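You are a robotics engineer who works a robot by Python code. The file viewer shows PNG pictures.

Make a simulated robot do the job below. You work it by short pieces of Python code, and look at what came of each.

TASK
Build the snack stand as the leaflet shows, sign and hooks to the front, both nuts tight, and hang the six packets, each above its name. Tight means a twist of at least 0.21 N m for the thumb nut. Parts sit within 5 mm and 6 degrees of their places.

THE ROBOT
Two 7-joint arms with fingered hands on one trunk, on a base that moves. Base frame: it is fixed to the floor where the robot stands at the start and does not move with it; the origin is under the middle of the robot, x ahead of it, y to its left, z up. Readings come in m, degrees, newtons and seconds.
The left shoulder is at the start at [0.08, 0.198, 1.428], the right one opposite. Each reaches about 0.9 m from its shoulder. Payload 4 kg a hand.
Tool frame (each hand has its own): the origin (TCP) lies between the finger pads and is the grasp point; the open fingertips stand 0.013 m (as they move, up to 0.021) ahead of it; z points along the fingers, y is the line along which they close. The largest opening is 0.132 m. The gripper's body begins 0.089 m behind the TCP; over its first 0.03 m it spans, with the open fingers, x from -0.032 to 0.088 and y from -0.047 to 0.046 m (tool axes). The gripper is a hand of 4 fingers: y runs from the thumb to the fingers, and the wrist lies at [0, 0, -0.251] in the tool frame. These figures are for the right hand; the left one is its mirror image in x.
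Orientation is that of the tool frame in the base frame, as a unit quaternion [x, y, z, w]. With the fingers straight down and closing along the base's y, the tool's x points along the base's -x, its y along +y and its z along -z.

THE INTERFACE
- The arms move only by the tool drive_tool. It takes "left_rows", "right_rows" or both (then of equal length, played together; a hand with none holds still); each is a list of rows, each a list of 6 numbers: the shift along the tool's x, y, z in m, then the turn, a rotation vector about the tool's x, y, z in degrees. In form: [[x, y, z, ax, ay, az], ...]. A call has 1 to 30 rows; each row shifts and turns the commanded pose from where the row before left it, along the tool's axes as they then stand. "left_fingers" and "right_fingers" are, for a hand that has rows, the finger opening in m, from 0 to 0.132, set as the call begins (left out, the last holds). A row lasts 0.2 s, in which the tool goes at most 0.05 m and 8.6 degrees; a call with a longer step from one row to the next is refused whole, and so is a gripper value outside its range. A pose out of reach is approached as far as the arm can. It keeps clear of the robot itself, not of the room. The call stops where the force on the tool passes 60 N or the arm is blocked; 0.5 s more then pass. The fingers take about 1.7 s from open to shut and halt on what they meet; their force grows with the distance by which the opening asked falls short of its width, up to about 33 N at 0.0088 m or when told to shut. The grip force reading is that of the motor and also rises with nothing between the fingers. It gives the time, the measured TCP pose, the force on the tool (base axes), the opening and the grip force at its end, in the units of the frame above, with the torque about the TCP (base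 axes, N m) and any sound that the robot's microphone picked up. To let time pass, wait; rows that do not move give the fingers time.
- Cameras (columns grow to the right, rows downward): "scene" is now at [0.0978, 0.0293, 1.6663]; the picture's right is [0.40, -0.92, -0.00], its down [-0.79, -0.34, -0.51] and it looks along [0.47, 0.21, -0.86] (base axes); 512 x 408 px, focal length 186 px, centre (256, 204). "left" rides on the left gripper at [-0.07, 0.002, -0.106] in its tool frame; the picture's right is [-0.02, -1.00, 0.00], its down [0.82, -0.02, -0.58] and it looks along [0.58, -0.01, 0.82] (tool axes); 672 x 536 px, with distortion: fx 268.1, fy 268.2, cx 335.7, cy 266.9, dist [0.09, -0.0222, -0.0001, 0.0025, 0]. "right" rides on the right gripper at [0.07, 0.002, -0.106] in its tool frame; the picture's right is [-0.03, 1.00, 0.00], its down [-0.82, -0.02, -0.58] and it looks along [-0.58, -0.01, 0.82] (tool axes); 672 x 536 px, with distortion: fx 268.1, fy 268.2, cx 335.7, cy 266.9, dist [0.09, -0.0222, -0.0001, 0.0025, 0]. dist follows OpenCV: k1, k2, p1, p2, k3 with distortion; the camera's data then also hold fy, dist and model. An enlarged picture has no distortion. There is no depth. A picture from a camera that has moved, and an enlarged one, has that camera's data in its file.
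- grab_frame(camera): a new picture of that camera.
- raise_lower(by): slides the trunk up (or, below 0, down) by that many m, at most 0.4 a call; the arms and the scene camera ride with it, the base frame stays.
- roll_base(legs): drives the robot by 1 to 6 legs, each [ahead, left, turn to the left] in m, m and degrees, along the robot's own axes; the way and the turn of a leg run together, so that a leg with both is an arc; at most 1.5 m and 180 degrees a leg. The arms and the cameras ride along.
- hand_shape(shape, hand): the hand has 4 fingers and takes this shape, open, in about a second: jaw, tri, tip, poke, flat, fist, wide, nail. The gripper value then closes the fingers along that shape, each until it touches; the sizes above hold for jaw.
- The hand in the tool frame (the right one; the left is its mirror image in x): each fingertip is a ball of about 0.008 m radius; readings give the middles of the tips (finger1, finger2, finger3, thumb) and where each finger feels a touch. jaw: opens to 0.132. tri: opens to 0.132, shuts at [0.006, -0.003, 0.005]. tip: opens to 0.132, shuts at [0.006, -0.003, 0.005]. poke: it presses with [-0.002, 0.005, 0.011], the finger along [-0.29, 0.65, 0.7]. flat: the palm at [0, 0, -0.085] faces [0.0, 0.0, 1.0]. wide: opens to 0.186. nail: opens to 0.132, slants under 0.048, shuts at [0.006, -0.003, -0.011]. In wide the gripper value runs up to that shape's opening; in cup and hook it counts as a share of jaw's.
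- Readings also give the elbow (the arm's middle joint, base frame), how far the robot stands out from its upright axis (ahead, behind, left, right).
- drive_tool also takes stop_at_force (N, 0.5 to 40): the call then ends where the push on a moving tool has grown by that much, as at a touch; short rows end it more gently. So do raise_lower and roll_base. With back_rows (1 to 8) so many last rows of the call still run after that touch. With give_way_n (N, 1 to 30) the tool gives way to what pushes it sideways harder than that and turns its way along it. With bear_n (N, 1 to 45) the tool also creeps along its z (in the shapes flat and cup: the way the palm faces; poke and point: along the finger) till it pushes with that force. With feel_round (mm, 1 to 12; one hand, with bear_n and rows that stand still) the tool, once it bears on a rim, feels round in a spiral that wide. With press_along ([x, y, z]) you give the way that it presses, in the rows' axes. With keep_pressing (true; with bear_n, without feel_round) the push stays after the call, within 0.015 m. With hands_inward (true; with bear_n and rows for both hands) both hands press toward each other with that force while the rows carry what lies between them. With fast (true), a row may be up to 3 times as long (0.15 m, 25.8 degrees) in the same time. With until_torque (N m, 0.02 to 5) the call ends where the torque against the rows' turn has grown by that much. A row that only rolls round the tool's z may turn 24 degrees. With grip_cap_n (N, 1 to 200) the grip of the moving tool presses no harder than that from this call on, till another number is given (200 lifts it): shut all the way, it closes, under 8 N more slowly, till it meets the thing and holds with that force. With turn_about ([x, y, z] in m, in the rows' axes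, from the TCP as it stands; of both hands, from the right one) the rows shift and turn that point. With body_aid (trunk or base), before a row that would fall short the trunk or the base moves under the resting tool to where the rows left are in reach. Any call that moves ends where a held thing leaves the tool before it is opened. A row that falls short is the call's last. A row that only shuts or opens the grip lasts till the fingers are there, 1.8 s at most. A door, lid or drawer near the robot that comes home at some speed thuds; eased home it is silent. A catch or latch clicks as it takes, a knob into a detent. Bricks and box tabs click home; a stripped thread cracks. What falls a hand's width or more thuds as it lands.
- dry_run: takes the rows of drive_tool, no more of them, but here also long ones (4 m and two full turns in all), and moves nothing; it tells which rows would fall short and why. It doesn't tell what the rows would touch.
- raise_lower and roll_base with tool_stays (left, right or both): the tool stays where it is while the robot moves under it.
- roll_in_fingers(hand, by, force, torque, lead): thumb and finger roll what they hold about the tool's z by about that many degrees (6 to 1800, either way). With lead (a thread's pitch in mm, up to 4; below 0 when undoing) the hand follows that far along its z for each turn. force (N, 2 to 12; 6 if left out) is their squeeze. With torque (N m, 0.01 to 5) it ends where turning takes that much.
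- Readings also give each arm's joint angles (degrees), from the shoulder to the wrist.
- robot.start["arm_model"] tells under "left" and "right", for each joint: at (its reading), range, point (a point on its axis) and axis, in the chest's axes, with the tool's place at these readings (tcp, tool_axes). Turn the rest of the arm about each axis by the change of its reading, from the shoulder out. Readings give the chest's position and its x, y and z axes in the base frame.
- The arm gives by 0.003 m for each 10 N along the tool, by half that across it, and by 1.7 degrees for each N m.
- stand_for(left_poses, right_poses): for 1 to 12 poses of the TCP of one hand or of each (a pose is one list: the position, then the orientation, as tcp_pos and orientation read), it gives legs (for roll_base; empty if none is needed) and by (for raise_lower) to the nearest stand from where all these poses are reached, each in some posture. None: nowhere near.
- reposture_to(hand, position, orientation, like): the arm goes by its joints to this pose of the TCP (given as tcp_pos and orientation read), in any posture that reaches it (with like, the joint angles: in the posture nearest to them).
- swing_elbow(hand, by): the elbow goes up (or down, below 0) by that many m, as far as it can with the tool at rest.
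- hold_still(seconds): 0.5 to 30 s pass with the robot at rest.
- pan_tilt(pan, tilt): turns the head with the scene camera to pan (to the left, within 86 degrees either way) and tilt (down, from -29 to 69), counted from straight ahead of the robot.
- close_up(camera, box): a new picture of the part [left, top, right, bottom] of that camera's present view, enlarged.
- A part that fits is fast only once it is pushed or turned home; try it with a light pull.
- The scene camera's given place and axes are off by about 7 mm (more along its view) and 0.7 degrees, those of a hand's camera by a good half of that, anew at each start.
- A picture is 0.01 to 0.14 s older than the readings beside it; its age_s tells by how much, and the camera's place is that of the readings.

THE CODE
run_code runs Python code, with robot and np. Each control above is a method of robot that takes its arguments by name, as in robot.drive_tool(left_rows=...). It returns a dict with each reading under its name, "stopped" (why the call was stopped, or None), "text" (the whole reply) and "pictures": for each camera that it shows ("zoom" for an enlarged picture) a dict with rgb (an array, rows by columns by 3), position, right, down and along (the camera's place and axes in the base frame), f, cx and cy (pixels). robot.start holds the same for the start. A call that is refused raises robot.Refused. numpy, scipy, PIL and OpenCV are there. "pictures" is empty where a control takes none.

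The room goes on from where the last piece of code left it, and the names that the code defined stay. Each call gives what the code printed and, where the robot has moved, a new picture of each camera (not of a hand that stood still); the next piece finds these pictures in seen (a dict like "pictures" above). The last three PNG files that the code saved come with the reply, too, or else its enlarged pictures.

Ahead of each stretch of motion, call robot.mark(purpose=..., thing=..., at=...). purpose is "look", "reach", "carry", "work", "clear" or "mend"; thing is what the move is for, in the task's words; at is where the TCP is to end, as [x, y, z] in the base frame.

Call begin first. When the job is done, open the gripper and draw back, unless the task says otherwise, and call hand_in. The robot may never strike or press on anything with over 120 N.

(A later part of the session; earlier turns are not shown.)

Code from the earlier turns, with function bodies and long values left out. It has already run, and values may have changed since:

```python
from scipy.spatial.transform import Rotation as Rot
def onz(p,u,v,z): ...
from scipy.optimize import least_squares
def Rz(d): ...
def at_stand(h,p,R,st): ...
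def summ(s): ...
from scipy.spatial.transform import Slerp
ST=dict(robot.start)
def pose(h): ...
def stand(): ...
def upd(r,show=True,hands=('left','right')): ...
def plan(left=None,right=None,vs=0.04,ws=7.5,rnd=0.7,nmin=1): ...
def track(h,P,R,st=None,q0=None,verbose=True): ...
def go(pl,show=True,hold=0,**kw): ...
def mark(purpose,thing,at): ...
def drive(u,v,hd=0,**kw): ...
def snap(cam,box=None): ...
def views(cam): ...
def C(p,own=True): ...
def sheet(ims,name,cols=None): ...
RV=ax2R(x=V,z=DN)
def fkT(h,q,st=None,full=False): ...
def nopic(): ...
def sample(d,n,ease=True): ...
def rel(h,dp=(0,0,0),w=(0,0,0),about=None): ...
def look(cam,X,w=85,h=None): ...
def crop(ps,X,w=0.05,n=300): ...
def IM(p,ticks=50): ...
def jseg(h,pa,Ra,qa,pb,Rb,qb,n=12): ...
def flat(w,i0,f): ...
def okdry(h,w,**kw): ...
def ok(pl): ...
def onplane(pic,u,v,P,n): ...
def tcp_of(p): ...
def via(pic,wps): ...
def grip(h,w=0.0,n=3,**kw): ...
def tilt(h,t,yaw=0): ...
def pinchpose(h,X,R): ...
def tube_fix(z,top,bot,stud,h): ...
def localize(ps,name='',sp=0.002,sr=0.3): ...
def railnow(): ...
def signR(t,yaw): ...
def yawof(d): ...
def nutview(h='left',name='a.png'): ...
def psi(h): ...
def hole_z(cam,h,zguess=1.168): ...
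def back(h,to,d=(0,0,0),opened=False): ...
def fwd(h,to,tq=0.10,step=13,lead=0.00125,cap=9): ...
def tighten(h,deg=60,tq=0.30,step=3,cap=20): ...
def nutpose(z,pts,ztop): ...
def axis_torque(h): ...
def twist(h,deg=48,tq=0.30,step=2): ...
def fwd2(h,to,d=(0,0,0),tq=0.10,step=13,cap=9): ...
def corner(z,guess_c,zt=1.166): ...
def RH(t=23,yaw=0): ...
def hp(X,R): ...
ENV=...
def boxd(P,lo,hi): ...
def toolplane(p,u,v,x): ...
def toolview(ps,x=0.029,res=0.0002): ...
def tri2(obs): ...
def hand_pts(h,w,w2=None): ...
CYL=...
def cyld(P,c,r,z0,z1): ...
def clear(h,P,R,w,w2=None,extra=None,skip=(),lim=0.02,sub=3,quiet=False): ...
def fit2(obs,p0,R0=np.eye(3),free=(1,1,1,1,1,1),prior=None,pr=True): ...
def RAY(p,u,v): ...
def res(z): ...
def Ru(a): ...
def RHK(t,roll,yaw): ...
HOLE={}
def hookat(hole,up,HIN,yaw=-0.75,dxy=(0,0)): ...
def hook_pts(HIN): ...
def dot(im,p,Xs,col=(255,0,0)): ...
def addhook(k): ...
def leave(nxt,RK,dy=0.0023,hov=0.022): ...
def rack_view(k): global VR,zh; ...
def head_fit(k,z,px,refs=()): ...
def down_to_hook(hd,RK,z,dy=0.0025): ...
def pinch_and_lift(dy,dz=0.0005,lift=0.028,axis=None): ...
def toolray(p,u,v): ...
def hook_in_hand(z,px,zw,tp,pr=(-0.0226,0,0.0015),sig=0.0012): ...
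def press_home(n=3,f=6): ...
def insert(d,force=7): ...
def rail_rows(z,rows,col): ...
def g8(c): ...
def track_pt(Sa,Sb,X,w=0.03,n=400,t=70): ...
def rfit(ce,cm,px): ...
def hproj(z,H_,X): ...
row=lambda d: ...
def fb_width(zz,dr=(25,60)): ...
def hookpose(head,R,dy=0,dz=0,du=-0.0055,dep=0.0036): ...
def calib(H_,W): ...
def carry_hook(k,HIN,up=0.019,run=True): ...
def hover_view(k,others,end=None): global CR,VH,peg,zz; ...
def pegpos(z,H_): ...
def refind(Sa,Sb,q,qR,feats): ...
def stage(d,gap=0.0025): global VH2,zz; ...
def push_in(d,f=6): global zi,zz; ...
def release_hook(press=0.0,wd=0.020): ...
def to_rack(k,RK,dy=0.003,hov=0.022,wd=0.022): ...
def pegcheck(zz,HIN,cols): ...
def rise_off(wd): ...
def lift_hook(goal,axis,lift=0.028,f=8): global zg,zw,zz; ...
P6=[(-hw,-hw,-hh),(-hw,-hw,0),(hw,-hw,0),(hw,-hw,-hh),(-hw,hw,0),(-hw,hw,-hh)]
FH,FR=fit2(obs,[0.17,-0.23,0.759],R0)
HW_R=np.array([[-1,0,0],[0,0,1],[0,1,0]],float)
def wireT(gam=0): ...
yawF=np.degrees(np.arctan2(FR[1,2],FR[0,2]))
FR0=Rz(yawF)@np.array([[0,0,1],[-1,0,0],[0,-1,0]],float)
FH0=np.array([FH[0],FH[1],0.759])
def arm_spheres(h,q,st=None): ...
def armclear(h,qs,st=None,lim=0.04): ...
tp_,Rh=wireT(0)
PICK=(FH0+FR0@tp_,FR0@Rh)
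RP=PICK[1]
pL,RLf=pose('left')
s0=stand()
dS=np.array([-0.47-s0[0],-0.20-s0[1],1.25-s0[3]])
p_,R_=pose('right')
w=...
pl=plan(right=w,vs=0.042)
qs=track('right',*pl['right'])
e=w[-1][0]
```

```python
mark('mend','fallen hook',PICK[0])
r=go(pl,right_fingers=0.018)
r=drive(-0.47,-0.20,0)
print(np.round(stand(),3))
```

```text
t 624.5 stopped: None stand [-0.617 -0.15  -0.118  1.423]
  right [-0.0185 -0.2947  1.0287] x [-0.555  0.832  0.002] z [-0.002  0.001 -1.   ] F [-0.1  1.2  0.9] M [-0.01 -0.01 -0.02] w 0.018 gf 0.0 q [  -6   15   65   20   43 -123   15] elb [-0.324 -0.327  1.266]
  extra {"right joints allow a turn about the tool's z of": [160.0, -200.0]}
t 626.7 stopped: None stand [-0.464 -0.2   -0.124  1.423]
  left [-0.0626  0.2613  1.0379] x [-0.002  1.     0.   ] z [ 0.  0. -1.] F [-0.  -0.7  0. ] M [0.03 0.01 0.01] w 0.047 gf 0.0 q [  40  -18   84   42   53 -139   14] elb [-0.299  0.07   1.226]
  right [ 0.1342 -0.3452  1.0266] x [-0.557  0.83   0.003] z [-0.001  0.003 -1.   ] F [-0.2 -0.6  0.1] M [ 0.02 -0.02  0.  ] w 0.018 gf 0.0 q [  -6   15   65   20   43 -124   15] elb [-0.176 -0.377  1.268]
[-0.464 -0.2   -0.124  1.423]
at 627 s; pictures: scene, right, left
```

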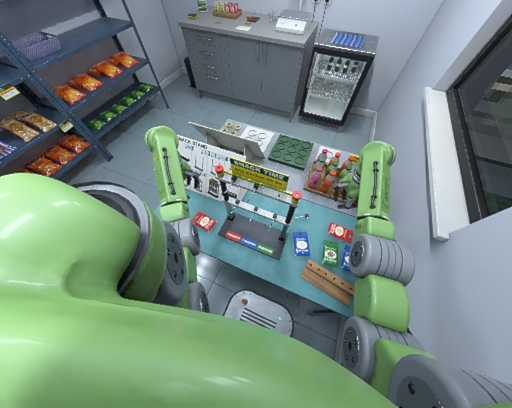

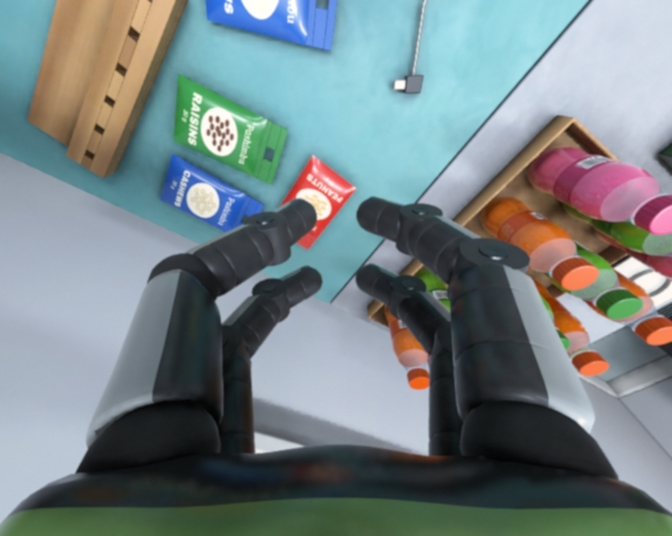

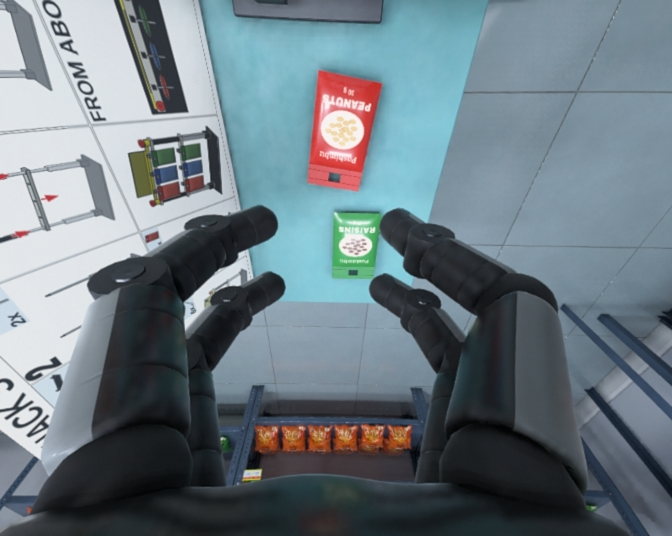

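```python
V20=localize(views('right')); V20L=localize(views('left')); SV3=localize(views('scene')); nopic()
st=list(stand()); st[3]=1.258; armclear('left',[np.array(ST['left_joint angles'])],st,lim=0.08); armclear('right',[np.array(ST['right_joint angles'])],st,lim=0.08)
r=upd(robot.raise_lower(by=-0.165))
w=[(PICK[0]+[0,-0.03,0.065],RP),(PICK[0]+[0,0,0.035],RP)]
pl=plan(right=w,vs=0.035); c=clear('right',*pl['right'],0.018,lim=0.04); qs=track('right',*pl['right']); ca_=armclear('right',qs)
if ok(pl) and all(v[0]>0.012 for v in list(c.values())+list(ca_.values())):
    r=go(pl,hold=2); V21=localize(views('right')); nopic()
    cw=crop(V21,FH0+FR0@[-0.035,0,-0.01],0.10,700); sheet([IM(cw)],'a.png')
```

```text
localize right 181 of 344 [-0.7   0.56  0.09  0.09  0.   -0.03]
localize left 64 of 124 [ 0.29 -0.37 -0.54 -0.15  0.06  0.09]
localize scene 515 of 808 [ 0.34  0.04 -0.   -0.03 -0.    0.01]
  arm clearance: urail 70mm@0
  arm clearance: 
t 629.2 stopped: None stand [-0.466 -0.2   -0.113  1.261]
  left [-0.0648  0.2624  0.8731] x [-0.002  1.     0.001] z [ 0.002  0.001 -1.   ] F [ 0.3  0.4 -0.1] M [-0.01  0.   -0.01] w 0.047 gf 0.1 q [  40  -18   84   43   53 -139   14] elb [-0.303  0.069  1.065]
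  right [ 0.1325 -0.3453  0.8635] x [-0.557  0.83   0.   ] z [ 0.  0. -1.] F [ 0.1 -0.4 -0.1] M [-0.01  0.01 -0.02] w 0.018 gf 0.1 q [  -6   15   64   20   43 -123   15] elb [-0.172 -0.377  1.102]
  clearance: table 34mm@6.0 [18 17  5]
right ok, least margin 25 at 1 end q [ -19   36   23   33   37 -113   23] phi [4, 4, 4, 0, -4, -4]
  arm clearance: postR 31mm@6
t 630.8 stopped: None stand [-0.465 -0.198 -0.118  1.261]
  right [ 0.1482 -0.2126  0.7979] x [-0.557  0.83   0.   ] z [ 0.  0. -1.] F [-0.6 -0.1  0. ] M [0.02 0.01 0.01] w 0.018 gf 0.1 q [ -19   34   39   15   33 -105   18] elb [-0.138 -0.312  1.105]
  extra {'left_mean force': [-0.42, 0.1, -0.35], 'right_mean force': [0.47, 0.32, -0.29], "right joints allow a turn about the tool's z of": [150.0, -190.0]}
localize right 7 of 24 [-4.71 -6.03 -4.07  0.58 -0.78  0.43]
at 631 s; pictures: scene, right, left, z.png, a.png
```

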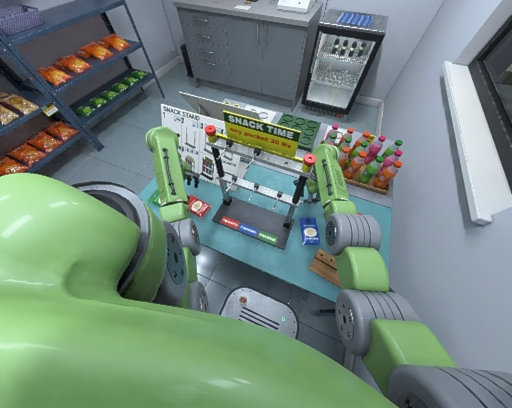

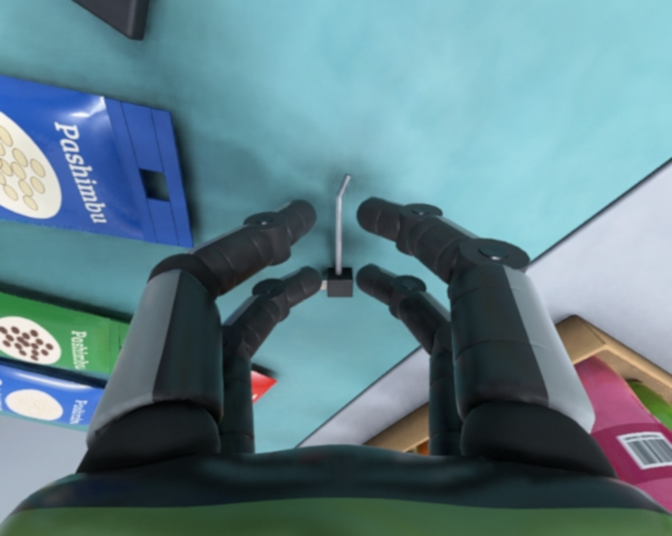

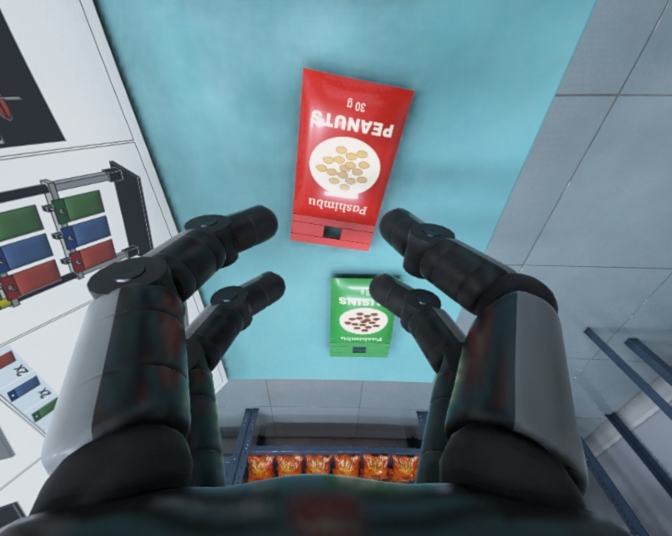

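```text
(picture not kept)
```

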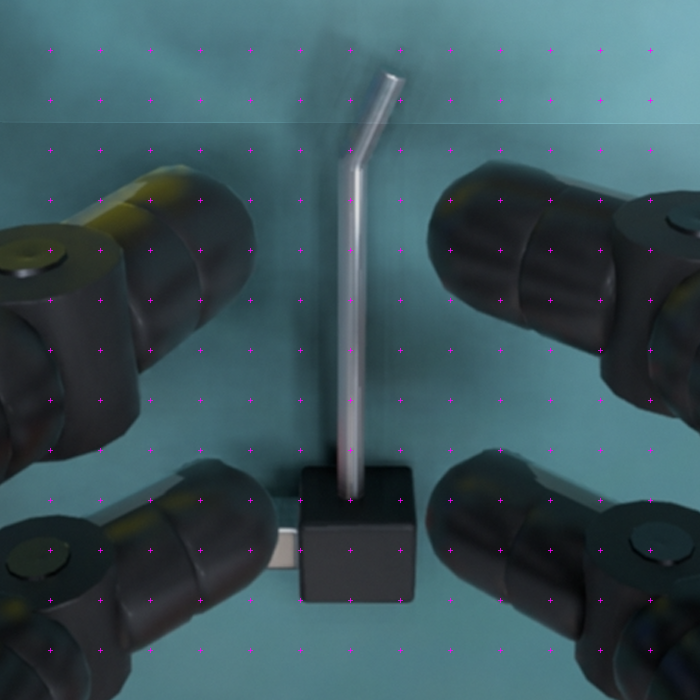

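```python
obs=[(cw,*px,X_) for px,X_ in zip([(300,524),(415,524),(415,601),(300,602),(412,467),(302,467)],P6)]
FH1,FR1=fit2(obs,FH0,FR0,prior=[0.01,0.01,0.0007,0.003,0.003,0.1])
for nm,px in(('tip',(395,75)),('bend',(351,160)),('root',(350,497))): print(nm,np.round(FR1.T@(onz(cw,*px,FH1[2])-FH1),4))
rt_=onz(cw,350,497,0.759); bd=onz(cw,351,160,0.759); dw=(bd-rt_)/np.linalg.norm(bd-rt_); print(rt_,bd,np.linalg.norm(bd-rt_),np.degrees(np.arctan2(-dw[0],dw[1])),tcp_of(V21[0])[0],pose('right')[0])
```

```text
fit [ 0.1819 -0.2488  0.7578] rot [-81.69  44.73 -44.92] res mm [0.18 0.08 0.8  0.73 0.77 0.69]
tip [-0.0736 -0.0001 -0.0038]
bend [-0.0622 -0.0001 -0.0094]
root [-0.0071 -0.     -0.0096]
[ 0.1695 -0.2472  0.759 ] [ 0.1403 -0.201   0.759 ] 0.054714037600799764 32.311939667412496 [ 0.1483 -0.2141  0.7984] [ 0.1482 -0.2126  0.7979]
at 631 s; pictures: none, as the robot has not moved
```

```python
RP=Rz(32.3)@RV; tgt=rt_+0.0405*dw+RP[:,1]*0.0004
w=via(V21[0],[([tgt[0],tgt[1],0.78],RP),([tgt[0],tgt[1],0.7615],RP)])
pl=plan(right=w,vs=0.006,rnd=0.5)
r=go(pl,stop_at_force=4,right_fingers=0.016)
zw=snap('right',[251,175,421,311]); sheet([IM(zw)],'a.png')
```

```text
t 633.3 stopped: stopped in row 8 (right hand): the force on the tool changed by as much as was asked; the commanded pose now lies on the row's line, as far along as the tool got stand [-0.465 -0.198 -0.118  1.261]
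  right [ 0.1511 -0.2107  0.7651] x [-0.533  0.846 -0.003] z [-0.001 -0.004 -1.   ] F [0.4 0.3 0. ] M [ 0.   -0.04 -0.01] w 0.0164 gf 0.1 q [-19  37  30  14  30 -98  17] elb [-0.133 -0.307  1.098]
  extra {"right joints allow a turn about the tool's z of": [150.0, -190.0], 'stopped in row 8 (right hand)': "the force on the tool changed by as much as was asked; the commanded pose now lies on the row's line, as far along as the tool got"}
at 633 s; pictures: scene, right, a.png
```

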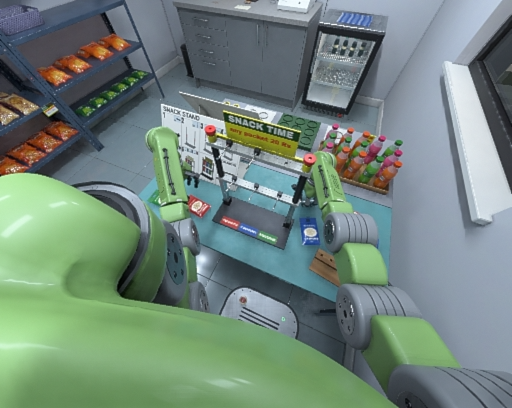

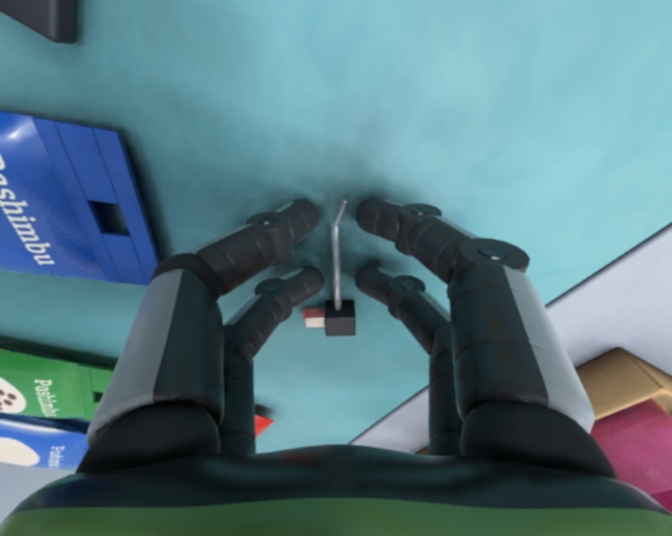

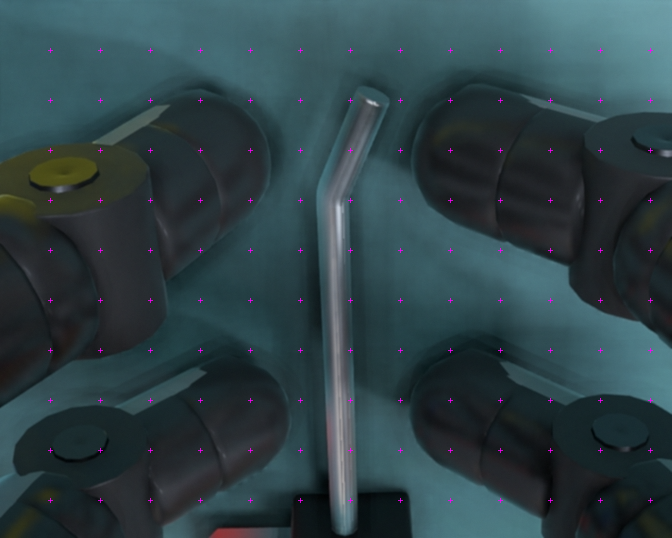

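```python
pt,Rt=tcp_of(zw)
for nm,px in(('bend',(332,197)),('root',(344,522)),('tip',(372,98))): print(nm,np.round(Rt.T@(onz(C(zw),*px,0.759)-pt),4))
r=upd(robot.drive_tool(right_rows=[[-0.0018,-0.0008,0,0,0,0]]+[[0]*6]*7,right_fingers=0.0,grip_cap_n=12,bear_n=3),hands=('right',)); print(ST['right_fingertips'])
zw=snap('right',[241,185,441,345]); sheet([IM(zw)],'a.png')
```

```text
bend [ 0.0143 -0.0014  0.006 ]
root [-0.0384 -0.0012  0.0061]
tip [0.0263 0.0035 0.0059]
t 635.0 stopped: None stand [-0.466 -0.198 -0.118  1.261]
  right [ 0.1505 -0.213   0.7643] x [-0.533  0.846 -0.001] z [-0.001 -0.002 -1.   ] F [-0.  -1.8  2.9] M [0.03 0.02 0.03] w 0.0001 gf 11.7 q [-19  38  30  14  30 -98  17] elb [-0.134 -0.31   1.096]
  extra {'left_mean force': [-0.11, 0.24, 0.17], 'right_mean force': [-0.32, -0.36, 2.03], 'right_touch': [[0.0199, 0.0019, 0.005], [-0.0196, 0.0021, 0.0039], [-0.0174, -0.0022, 0.0054], [0.0169, -0.004, 0.0069]], "right joints allow a turn about the tool's z of": [150.0, -190.0]}
[[0.0179, 0.0061, 0.0039], [-0.0187, 0.0077, 0.0055], [-0.018, -0.0069, 0.0044], [0.0187, -0.0067, 0.0046]]
at 635 s; pictures: scene, right, a.png
```

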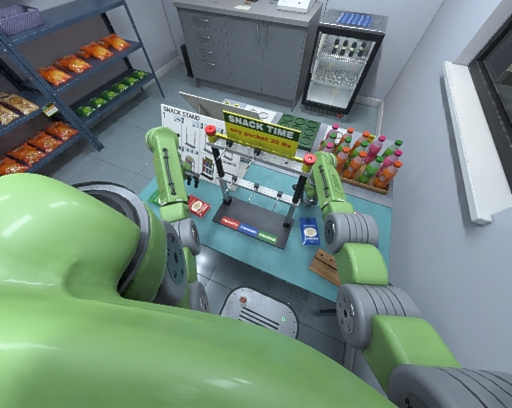

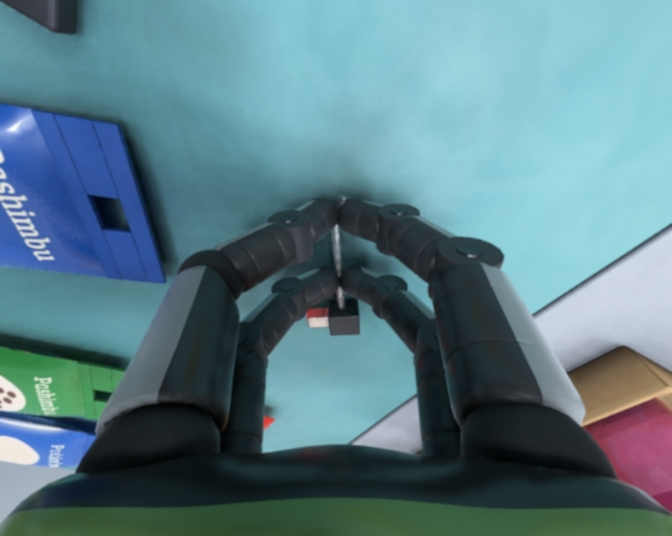

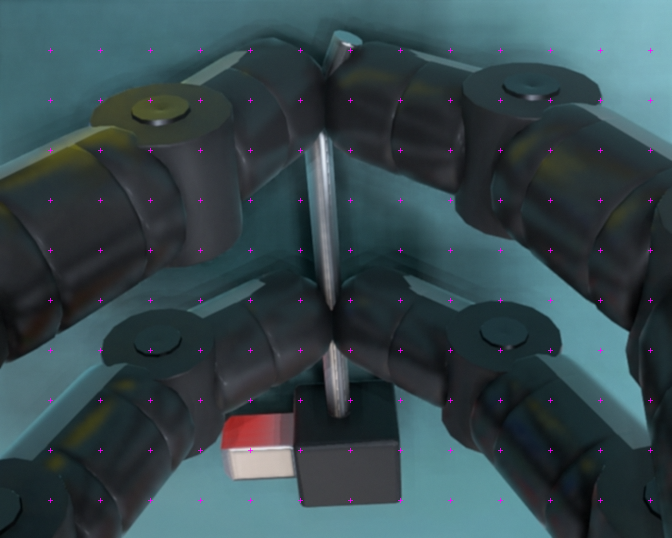

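```python
zh2=snap('right',[296,288,376,352]); sheet([IM(zh2)],'a.png')
```

```text
at 635 s; pictures: a.png
```

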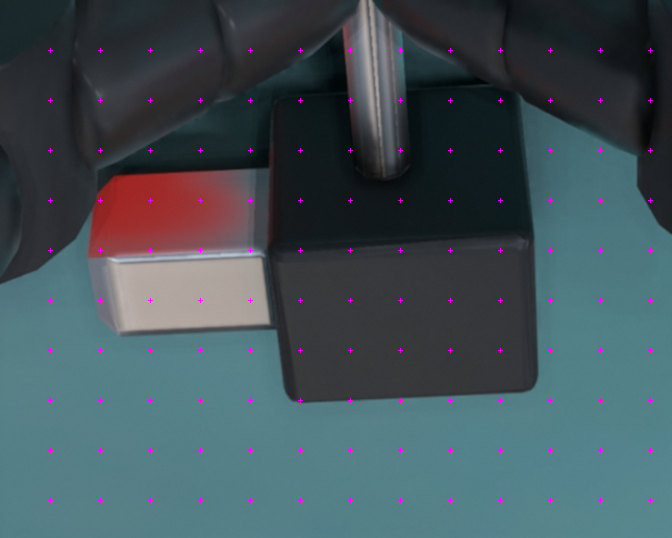

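```python
pt,Rt=tcp_of(zh2)
hpx=[(270,247),(533,238),(539,391),(286,404),(521,87),(270,96)]; ppx=[(108,258),(120,336),(112,175)]
def model(a,b,h,pw,L): return [(-a,-b,-h),(-a,-b,0),(a,-b,0),(a,-b,-h),(-a,b,0),(-a,b,-h),(-pw,-pw,-h-L),(pw,-pw,-h-L),(-pw,pw,-h-L)]
rs=[toolray(zh2,*p_) for p_ in hpx+ppx]; rw=[toolray(zw,*p_) for p_ in[(345,38)]]
def res(x):
    p=x[:3]; R=Rot.from_rotvec(x[3:6]).as_matrix()@HW_R.T; X_=np.array(model(x[6],x[6],x[7],x[8],x[9]))
    e=[np.cross(p+R@X-o,d) for (o,d),X in zip(rs,X_)]
    mid=p+R@[0,0,-x[7]/2]
    return np.r_[np.concatenate(e)/0.00012,(mid[2]-0.0053)/0.0006,x[4]/0.005]
s=least_squares(res,np.r_[-0.047,0.009,0.005,0,0,0,0.008,0.017,0.004,0.012],x_scale=0.01); print(np.round(s.x,5),np.round(np.degrees(s.x[3:6]),2),np.abs(s.fun).max())
HW=(s.x[:3].copy(),Rot.from_rotvec(s.x[3:6]).as_matrix()@HW_R.T); DIM=s.x[6:].copy()
```

```text
[-0.0451  0.0111  0.0053  0.0074 -0.0027 -0.0314  0.0075  0.0177  0.004   0.0115] [ 0.42 -0.15 -1.8 ] 1.7777926667809687
at 635 s; pictures: none, as the robot has not moved
```

```python
hH=0.0177; LSH=0.0115
mark('carry','fallen hook',HOLE['uR']+[-0.045,-0.005,0.007])
p_,R_=pose('right'); r=go(plan(right=[(p_+[0,0,0.03],R_)],vs=0.008),hold=1,grip_cap_n=20,right_fingers=0.0)
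zh3=snap('right',[296,288,376,352]); sheet([IM(zh3)],'a.png'); print(ST['right_fingertips'])
def hookatW(up,H_,yaw=-0.65,dxy=(0,0),hole=None):
    R=Rz(yaw)@H_[1].T; return ((HOLE['uR'] if hole is None else hole)+[dxy[0],dxy[1],hH+up]-R@H_[0],R)
for yaw in(-0.65,-2.2):
    g=hookatW(0,HW,yaw); print(yaw,g[0],end=''); clear('right',[g[0]],[g[1]],0.0,lim=0.02)
```

```text
t 636.7 stopped: None stand [-0.466 -0.199 -0.118  1.258]
  right [ 0.1488 -0.2117  0.7921] x [-0.533  0.846 -0.003] z [-0.001 -0.004 -1.   ] F [-0.2  0.   0. ] M [ 0.01 -0.    0.01] w 0.0002 gf 19.7 q [ -19   34   36   18   34 -106   21] elb [-0.14  -0.312  1.093]
  extra {'right_touch': [[0.0204, 0.0024, 0.0041], [-0.0187, 0.0017, 0.0053], [-0.0179, -0.0015, 0.0039], [0.0166, -0.0022, 0.0052]], "right joints allow a turn about the tool's z of": [150.0, -200.0]}
[[0.0179, 0.0061, 0.0039], [-0.0187, 0.0077, 0.0055], [-0.0178, -0.0066, 0.0039], [0.018, -0.0062, 0.0051]]
-0.65 [-0.0481 -0.1134  1.133 ]  clearance: urail 5mm@0.0 [-18 -11   2]; postR 7mm@0.0 [-18 -38 -50]; ringR 14mm@0.0 [-18  38 -58]; nutR 1mm@0.0 [-18  38 -58]
-2.2 [-0.0482 -0.1121  1.133 ]  clearance: urail 5mm@0.0 [-18  -8   5]; postR 9mm@0.0 [-18 -38 -50]; ringR 15mm@0.0 [-18  38 -58]; nutR 3mm@0.0 [-18  38 -58]
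at 637 s; pictures: scene, right, a.png
```

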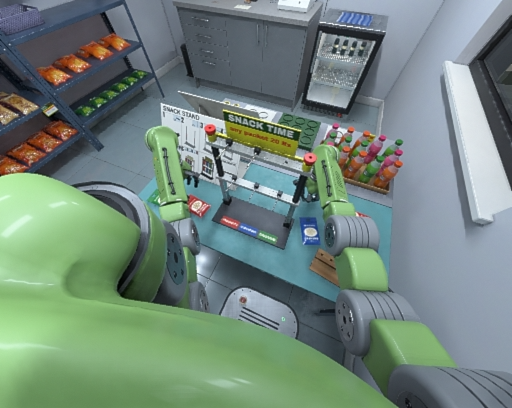

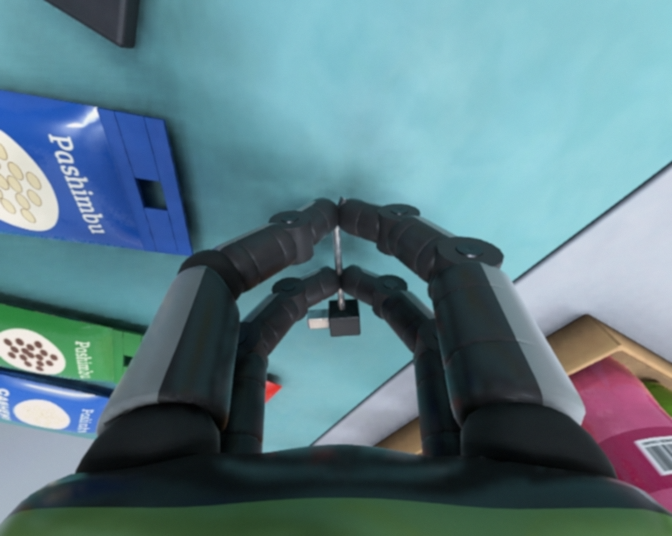

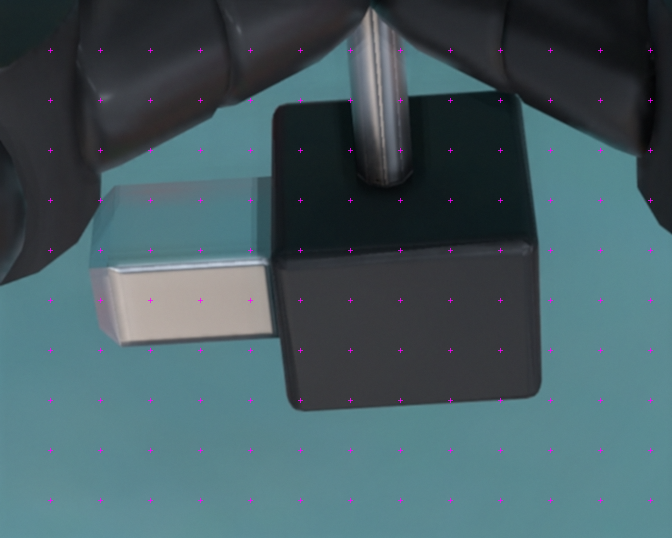

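```python
def fitW(z,hpx,ppx,x0):
    rs=[toolray(z,*p_) for p_ in hpx+ppx]; X_=np.array(model(DIM[0],DIM[0],DIM[1],DIM[2],DIM[3]))
    def res(x):
        p=x[:3]; R=Rot.from_rotvec(x[3:6]).as_matrix()@HW_R.T; wp=p+R@[-0.027,0,-0.0088]; mid=p+R@[0,0,-DIM[1]/2]
        return np.r_[np.concatenate([np.cross(p+R@X-o,d) for (o,d),X in zip(rs,X_)])/0.00012,(mid[0]-x0)/0.0002,x[4]/0.012]
    s=least_squares(res,np.r_[HW[0],0,0,0],x_scale=0.01); print('in hand',np.round(s.x[:3],4),np.round(np.degrees(s.x[3:]),2),np.abs(s.fun).max().round(1)); return s.x[:3].copy(),Rot.from_rotvec(s.x[3:]).as_matrix()@HW_R.T
XW0=(HW[0]+HW[1]@[0,0,-hH/2])[0]
HW2=fitW(zh3,[(272,257),(537,244),(543,397),(288,413),(522,92),(272,105)],[(110,267),(122,346),(114,186)],XW0)
PEG=np.array([0,0,-hH-LSH])
def insW(up,H_,yaw=-1.8,pitch=-2,d=(0,0)):
    "tool pose with the peg's shoulder 'up' above the hole"
    R=Rz(yaw)@Ru(pitch)@H_[1].T; return (HOLE['uR']+[d[0],d[1],up]-R@(H_[0]+H_[1]@PEG),R)
def hookW_pts(H_):
    P=np.array([[0,0,-0.009,0.0105],[0,0,-0.021,0.0055],[0,0,-0.0265,0.0055]]); P[:,:3]=H_[0]+P[:,:3]@H_[1].T; return P
g=insW(-LSH,HW2); clear('right',[g[0]],[g[1]],0.0,lim=0.02)
g=insW(0.008,HW2,d=(-0.003,0)); RI=g[1]; p_,R_=pose('right')
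sl=Slerp([0,1],Rot.from_matrix([R_,RI])); Rs=lambda s:sl(s).as_matrix()
w=[(np.array([0.135,-0.28,0.86]),Rs(0.12)),(np.array([0.05,-0.30,1.00]),Rs(0.5)),(np.array([-0.07,-0.27,1.13]),Rs(0.88)),(g[0]+[-0.04,-0.06,0.008],RI),(g[0]+[-0.035,0,0.004],RI),g]
pl=plan(right=w,vs=0.035,rnd=0.5); c=clear('right',*pl['right'],0.0,extra=hookW_pts(HW2),lim=0.03); qs=track('right',*pl['right']); ca_=armclear('right',qs); print(len(pl['right'][0])-1,ok(pl))
```

```text
in hand [-0.0451  0.0112  0.0047] [ 0.82 -0.47 -2.11] 0.9
  clearance: urail 5mm@0.0 [-18  -8   5]; postR 8mm@0.0 [-18 -38 -58]; ringR 15mm@0.0 [-18  38 -58]; nutR 2mm@0.0 [-18  38 -58]
  clearance: table 26mm@0.0 [-45   2   5]; urail 7mm@21.0 [-46 -15   4]; nutR 13mm@17.3 [-45   2   5]; ringR 10mm@21.0 [-18 -38 -58]; sign 9mm@21.0 [-45   2   5]; postR 12mm@21.0 [-18 -38 -50]
right ok, least margin 19 at 10 end q [  -6  -14   49   98  116 -103  -13] phi [-4, 4, 8, 12, 16, 20, 24, 28, 28, 32, 32, 32, 32, 32, 36, 36, 36, 36, 36, 36, 36]
  arm clearance: urail 40mm@0; postR 29mm@0
21 True
at 637 s; pictures: scene
```

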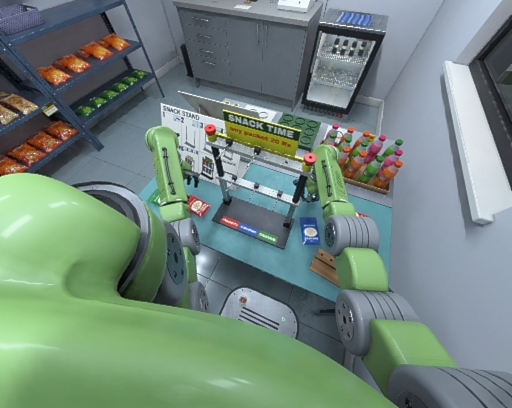

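```python
w=[(np.array([0.135,-0.28,0.86]),Rs(0.12)),(np.array([0.05,-0.30,1.00]),Rs(0.5)),(np.array([-0.07,-0.27,1.13]),Rs(0.88)),(g[0]+[-0.045,-0.06,0.008],RI),(g[0]+[-0.035,-0.005,0.005],RI),(g[0]+[-0.015,0,0.004],RI)]
pl=plan(right=w,vs=0.035,rnd=0.5); c=clear('right',*pl['right'],0.0,extra=hookW_pts(HW2),lim=0.03)
if ok(pl):
    r=go(pl,hold=2); V22=localize(views('right')); zh4=snap('right',[296,288,376,352]); nopic()
    cs_=crop(look('scene',HOLE['uR']+[-0.01,0,0.01],40),HOLE['uR']+[-0.01,0,0.01],0.08,536)
    sheet([IM(zh4),dot(IM(cs_,0),cs_,[HOLE['uR'],pose('right')[0]+pose('right')[1]@(HW2[0]+HW2[1]@PEG)])],'a.png')
```

```text
clearance: table 26mm@0.0 [-45   2   5]; nutR 17mm@16.7 [-45   2   5]; urail 11mm@20.0 [-46 -15   4]; ringR 21mm@16.7 [-45   2   5]; sign 24mm@20.0 [-45   2   5]; postR 27mm@20.0 [-18 -38 -50]
t 640.4 stopped: stopped in row 15 (right hand): the arm was blocked (upper arm on the robot's body); the commanded pose is now the measured one stand [-0.467 -0.2   -0.113  1.256]
  right [-0.0523 -0.2733  1.1181] x [-0.974  0.183  0.132] z [ 0.142  0.952 -0.272] F [ 0.8 -1.1 -0.4] M [-0.01  0.02  0.01] w 0.0003 gf 19.6 q [  21  -44   96   68  136 -139   -1] elb [-0.35  -0.412  1.064]
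  extra {'right_touch': [[0.0203, 0.0017, 0.0046], [-0.0193, 0.0017, 0.0046], [-0.0178, -0.0013, 0.0038], [0.0172, -0.0018, 0.0048]], "right joints allow a turn about the tool's z of": [170.0, -190.0], 'the right upper arm leant on something, up to 86 N': '', 'hardest press of base, trunk or arm so far': '86 N', 'stops so far': 1, 'stopped in row 15 (right hand)': "the arm was blocked (upper arm on the robot's body); the commanded pose is now the measured one"}
localize right 169 of 185 [-0.21 -0.7  -0.07  0.   -0.06  0.06]
at 640 s; hardest press of base, trunk or arm so far: 86 N; pictures: scene, right, z.png, a.png
```

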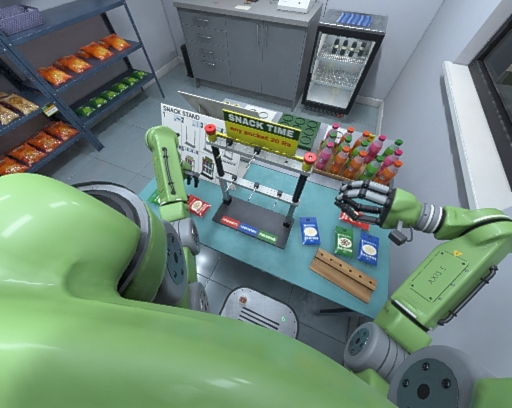

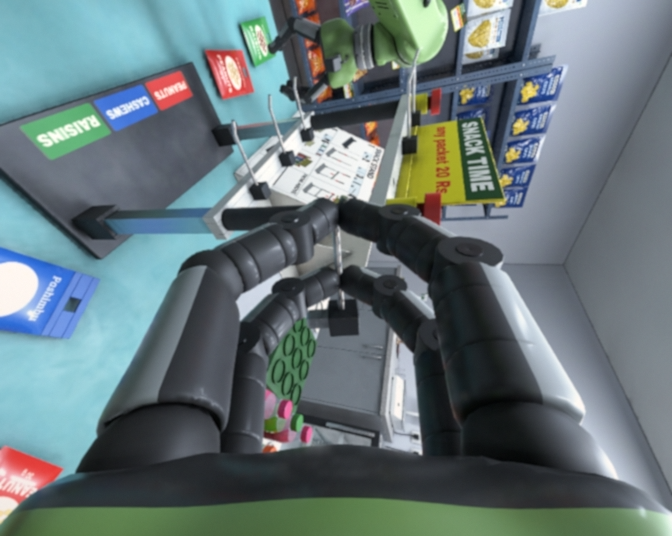

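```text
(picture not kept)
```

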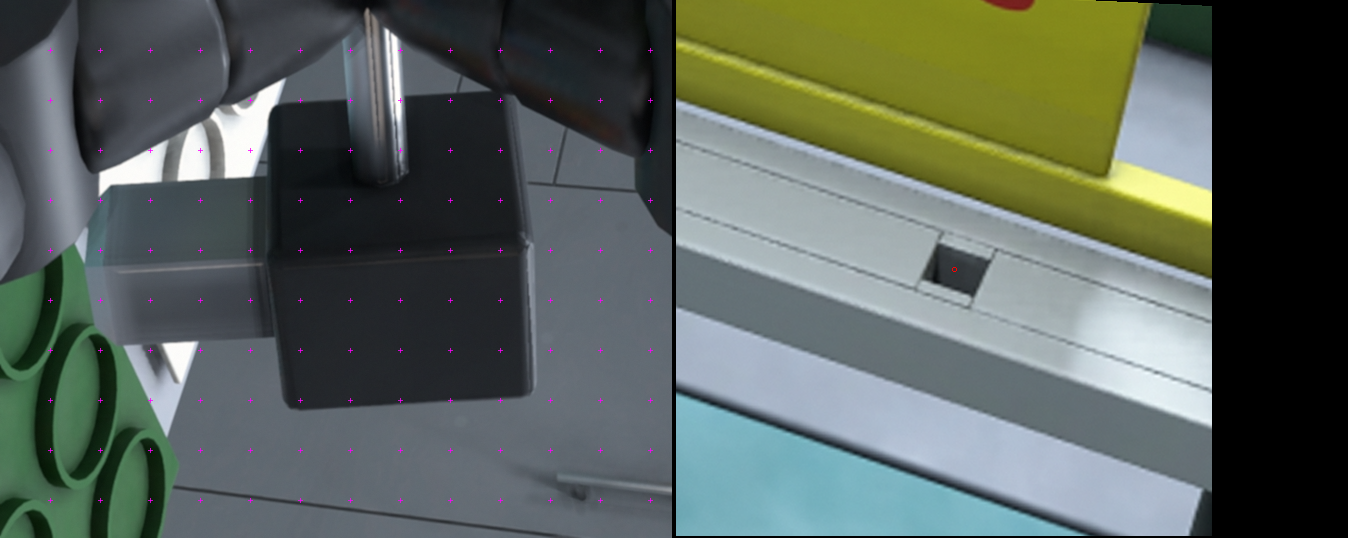

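```python
print(r['text'])
def qrange(h,p,R,st,br=-1):
    s=[x for x in at_stand(h,p,R,st) if x[1]==br]
    if not s: return 'no'
    Q=np.array([x[2] for x in s]); return 'q1 %d q2 %d..%d m%d'%(Q[0,0],Q[:,1].min(),Q[:,1].max(),max(x[3] for x in s))
p_,R_=pose('right')
for st in([-0.467,-0.2,0,1.256],[-0.55,-0.2,0,1.256],[-0.60,-0.2,0,1.256],[-0.62,-0.17,0,1.256],[-0.62,-0.17,0,1.35]):
    print(st,'now:',qrange('right',p_,R_,st),'| mid:',qrange('right',g[0]+[-0.045,-0.06,0.008],RI,st),'| ins:',qrange('right',*insW(-LSH,HW2),st))
```

```text
clock: 640.4
left_tcp_pos: [0.4629, 0.6282, 0.8736]
left_orientation: [0.639, 0.769, 0.001, 0.0]
left_ft_force: [0.8, 0.1, -0.5]
left_ft_torque: [-0.03, 0.0, -0.01]
left_grip_width: 0.047
left_gripper_force: 0.0
left_shape: tip
left_fingertips: [[-0.0183, 0.0302, 0.0039], [0.0177, 0.0297, 0.0044], [0.0183, -0.0301, 0.0052], [-0.0182, -0.031, 0.0042]]
left_joint angles: [39.5, -18.2, 84.6, 42.1, 53.2, -138.8, 13.7]
left_elbow: [0.2671, 0.3952, 1.0639]
right_tcp_pos: [0.5714, 0.1047, 1.1181]
right_orientation: [0.041, 0.796, 0.601, -0.052]
right_ft_force: [1.0, -0.9, -0.4]
right_ft_torque: [-0.01, 0.02, 0.01]
right_grip_width: 0.0003
right_gripper_force: 19.6
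right_shape: jaw
right_fingertips: [[0.0178, 0.0073, 0.0041], [-0.0187, 0.0077, 0.0055], [-0.0178, -0.0066, 0.0039], [0.018, -0.0062, 0.0051]]
right_touch: [[0.0203, 0.0017, 0.0046], [-0.0193, 0.0017, 0.0046], [-0.0178, -0.0013, 0.0038], [0.0172, -0.0018, 0.0048]]
right_joint angles: [20.9, -43.8, 96.5, 67.8, 135.6, -139.1, -1.3]
right_elbow: [0.3039, -0.0858, 1.0639]
right joints allow a turn about the tool's z of: [170.0, -190.0]
the right upper arm leant on something, up to 86 N
trunk travel left (down, up): [-0.666, 0.174]
robot x, y, heading: [0.1475, 0.102, 10.2]
stands out: [0.469, 0.275, 0.519, 0.367]
chest position: [0.1504, 0.1017, 1.2563]
chest axes: [[0.9836, 0.1803, -0.0011], [-0.1803, 0.9836, -0.0005], [0.001, 0.0007, 1.0]]
head pan, tilt: [23.6, 59.0]
hardest press of base, trunk or arm so far: 86 N
stops so far: 1
stopped in row 15 (right hand): the arm was blocked (upper arm on the robot's body); the commanded pose is now the measured one
[-0.467, -0.2, 0, 1.256] now: q1 20 q2 -37..18 m22 | mid: q1 4 q2 -49..0 m34 | ins: q1 -6 q2 -41..4 m44
[-0.55, -0.2, 0, 1.256] now: q1 16 q2 -20..22 m29 | mid: q1 3 q2 -29..21 m35 | ins: q1 -4 q2 -18..10 m46
[-0.6, -0.2, 0, 1.256] now: q1 14 q2 -6..18 m32 | mid: q1 3 q2 -16..12 m36 | ins: q1 -4 q2 -2..21 m45
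[-0.62, -0.17, 0, 1.256] now: q1 17 q2 2..36 m29 | mid: q1 7 q2 -10..24 m32 | ins: q1 0 q2 3..19 m41
[-0.62, -0.17, 0, 1.35] now: q1 17 q2 -1..19 m33 | mid: q1 7 q2 -12..12 m33 | ins: q1 0 q2 3..22 m41
at 640 s; hardest press of base, trunk or arm so far: 86 N; pictures: none, as the robot has not moved
```

```python
mark('mend','fallen hook',pose('right')[0])
r=drive(-0.60,-0.19,0,tool_stays='right')
def q2low(h,P,R,st=None,br=None):
    st=stand() if st is None else st; br=int(np.sign(ST[h+'_joint angles'][5])) if br is None else br; lo=[]
    for p,Rm in zip(P,R):
        s=[x[2] for x in at_stand(h,p,Rm,st)]; lo.append((min(q[1] for q in s),s[0][0]) if s else (99,0))
    i=int(np.argmin([x[0] for x in lo])); print('  lowest possible q2 %.0f (q1 %.0f) at row %d'%(lo[i][0],lo[i][1],i)); return lo[i][0]
w=[(np.array([-0.08,-0.24,1.145]),RI),(g[0]+[-0.045,-0.06,0.008],RI),(g[0]+[-0.035,-0.005,0.005],RI),(g[0]+[-0.015,0,0.004],RI)]
pl=plan(right=w,vs=0.03,rnd=0.5); c=clear('right',*pl['right'],0.0,extra=hookW_pts(HW2),lim=0.03); qs=track('right',*pl['right']); armclear('right',qs); q2low('right',*pl['right']); print(ok(pl))
```

```text
t 644.4 stopped: None stand [-0.601 -0.191 -0.113  1.257]
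  left [-0.1975  0.271   0.8725] x [-0.002  1.     0.001] z [ 0.002  0.001 -1.   ] F [-0.9 -0.   0. ] M [-0.02  0.    0.01] w 0.047 gf 0.1 q [  40  -18   84   42   53 -139   14] elb [-0.435  0.08   1.063]
  right [-0.0543 -0.2743  1.1194] x [-0.974  0.19   0.124] z [ 0.15   0.949 -0.278] F [ 0.  -0.3  0.3] M [ 0.    0.02 -0.01] w 0.0 gf 20.1 q [  16   -4   80   41  126 -130  -11] elb [-0.371 -0.434  1.082]
  extra {'right_touch': [[0.0204, 0.0023, 0.0046], [-0.0192, 0.0014, 0.0051], [-0.0179, -0.0022, 0.0045], [0.0162, -0.0027, 0.0045]], 'the right upper arm leant on something, up to 31 N': '', 'hardest press of base, trunk or arm so far': '86 N', 'stops so far': 1}
  clearance: nutR 18mm@5.3 [-45   2   5]; urail 11mm@9.0 [-46 -15   4]; ringR 22mm@5.3 [-45   2   5]; sign 24mm@9.0 [-45   2   5]; postR 27mm@9.0 [-18 -38 -50]
right ok, least margin 18 at 1 end q [  -4    8   44   72  119 -105  -20] phi [20, 20, 20, 24, 28, 28, 28, 28, 28]
  arm clearance: 
  lowest possible q2 -16 (q1 6) at row 5
True
at 644 s; hardest press of base, trunk or arm so far: 86 N; pictures: scene, left
```

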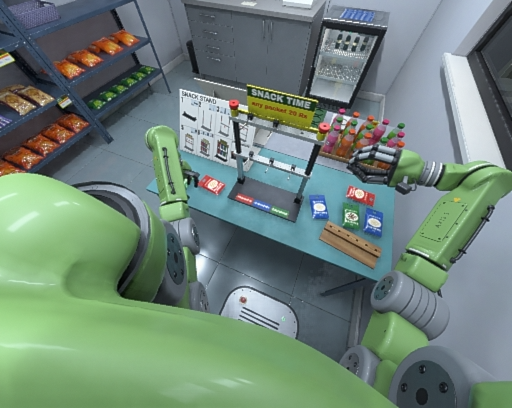

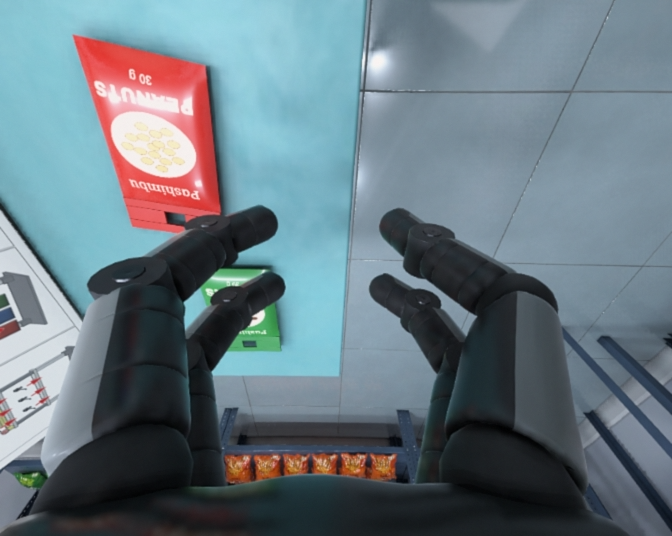

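```python
mark('carry','fallen hook',insW(-LSH,HW2)[0])
r=go(pl,hold=2); V22=localize(views('right')); zh4=snap('right',[296,288,376,352])
cs_=crop(look('scene',HOLE['uR']+[-0.01,0,0.01],40),HOLE['uR']+[-0.01,0,0.01],0.08,536); nopic()
sheet([IM(zh4),dot(IM(cs_,0),cs_,[HOLE['uR'],pose('right')[0]+pose('right')[1]@(HW2[0]+HW2[1]@PEG)])],'a.png')
ch=crop(V22,HOLE['uR']+[-0.005,0,0.005],0.06,700); sheet([dot(IM(ch),ch,[HOLE['uR']+Rz(-0.65)@np.array([a,b,0]) for a in(-0.0068,0.0068) for b in(-0.0044,0.0044)])],'b.png')
```

```text
t 647.1 stopped: None stand [-0.601 -0.191 -0.113  1.257]
  right [-0.0683 -0.1113  1.1559] x [-0.999  0.022  0.038] z [ 0.021  1.    -0.018] F [-0.1 -0.1  0.2] M [ 0.02 -0.   -0.02] w 0.0003 gf 19.7 q [  -3   -4   74   45  120 -104  -30] elb [-0.366 -0.382  1.066]
  extra {'left_mean force': [0.18, -0.01, -0.04], 'right_mean force': [-0.23, -0.06, -0.36], 'right_touch': [[0.0196, 0.0024, 0.004], [-0.0187, 0.0014, 0.0041], [-0.0179, -0.0017, 0.0039], [0.0169, -0.0014, 0.0039]], "right joints allow a turn about the tool's z of": [210.0, -150.0], 'hardest press of base, trunk or arm so far': '86 N', 'stops so far': 1}
localize right 45 of 60 [ 0.56  0.34 -0.61 -0.1   0.06  0.05]
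at 647 s; hardest press of base, trunk or arm so far: 86 N; pictures: scene, right, z.png, a.png, b.png
```

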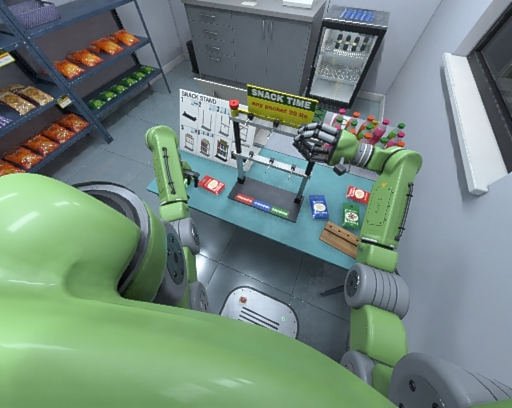

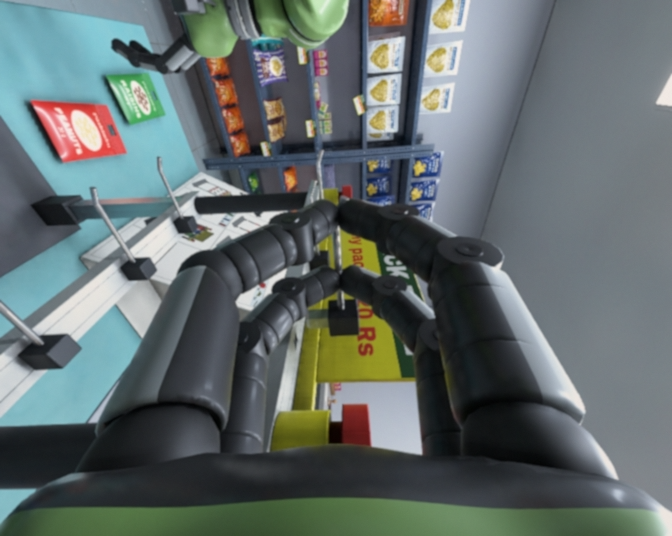

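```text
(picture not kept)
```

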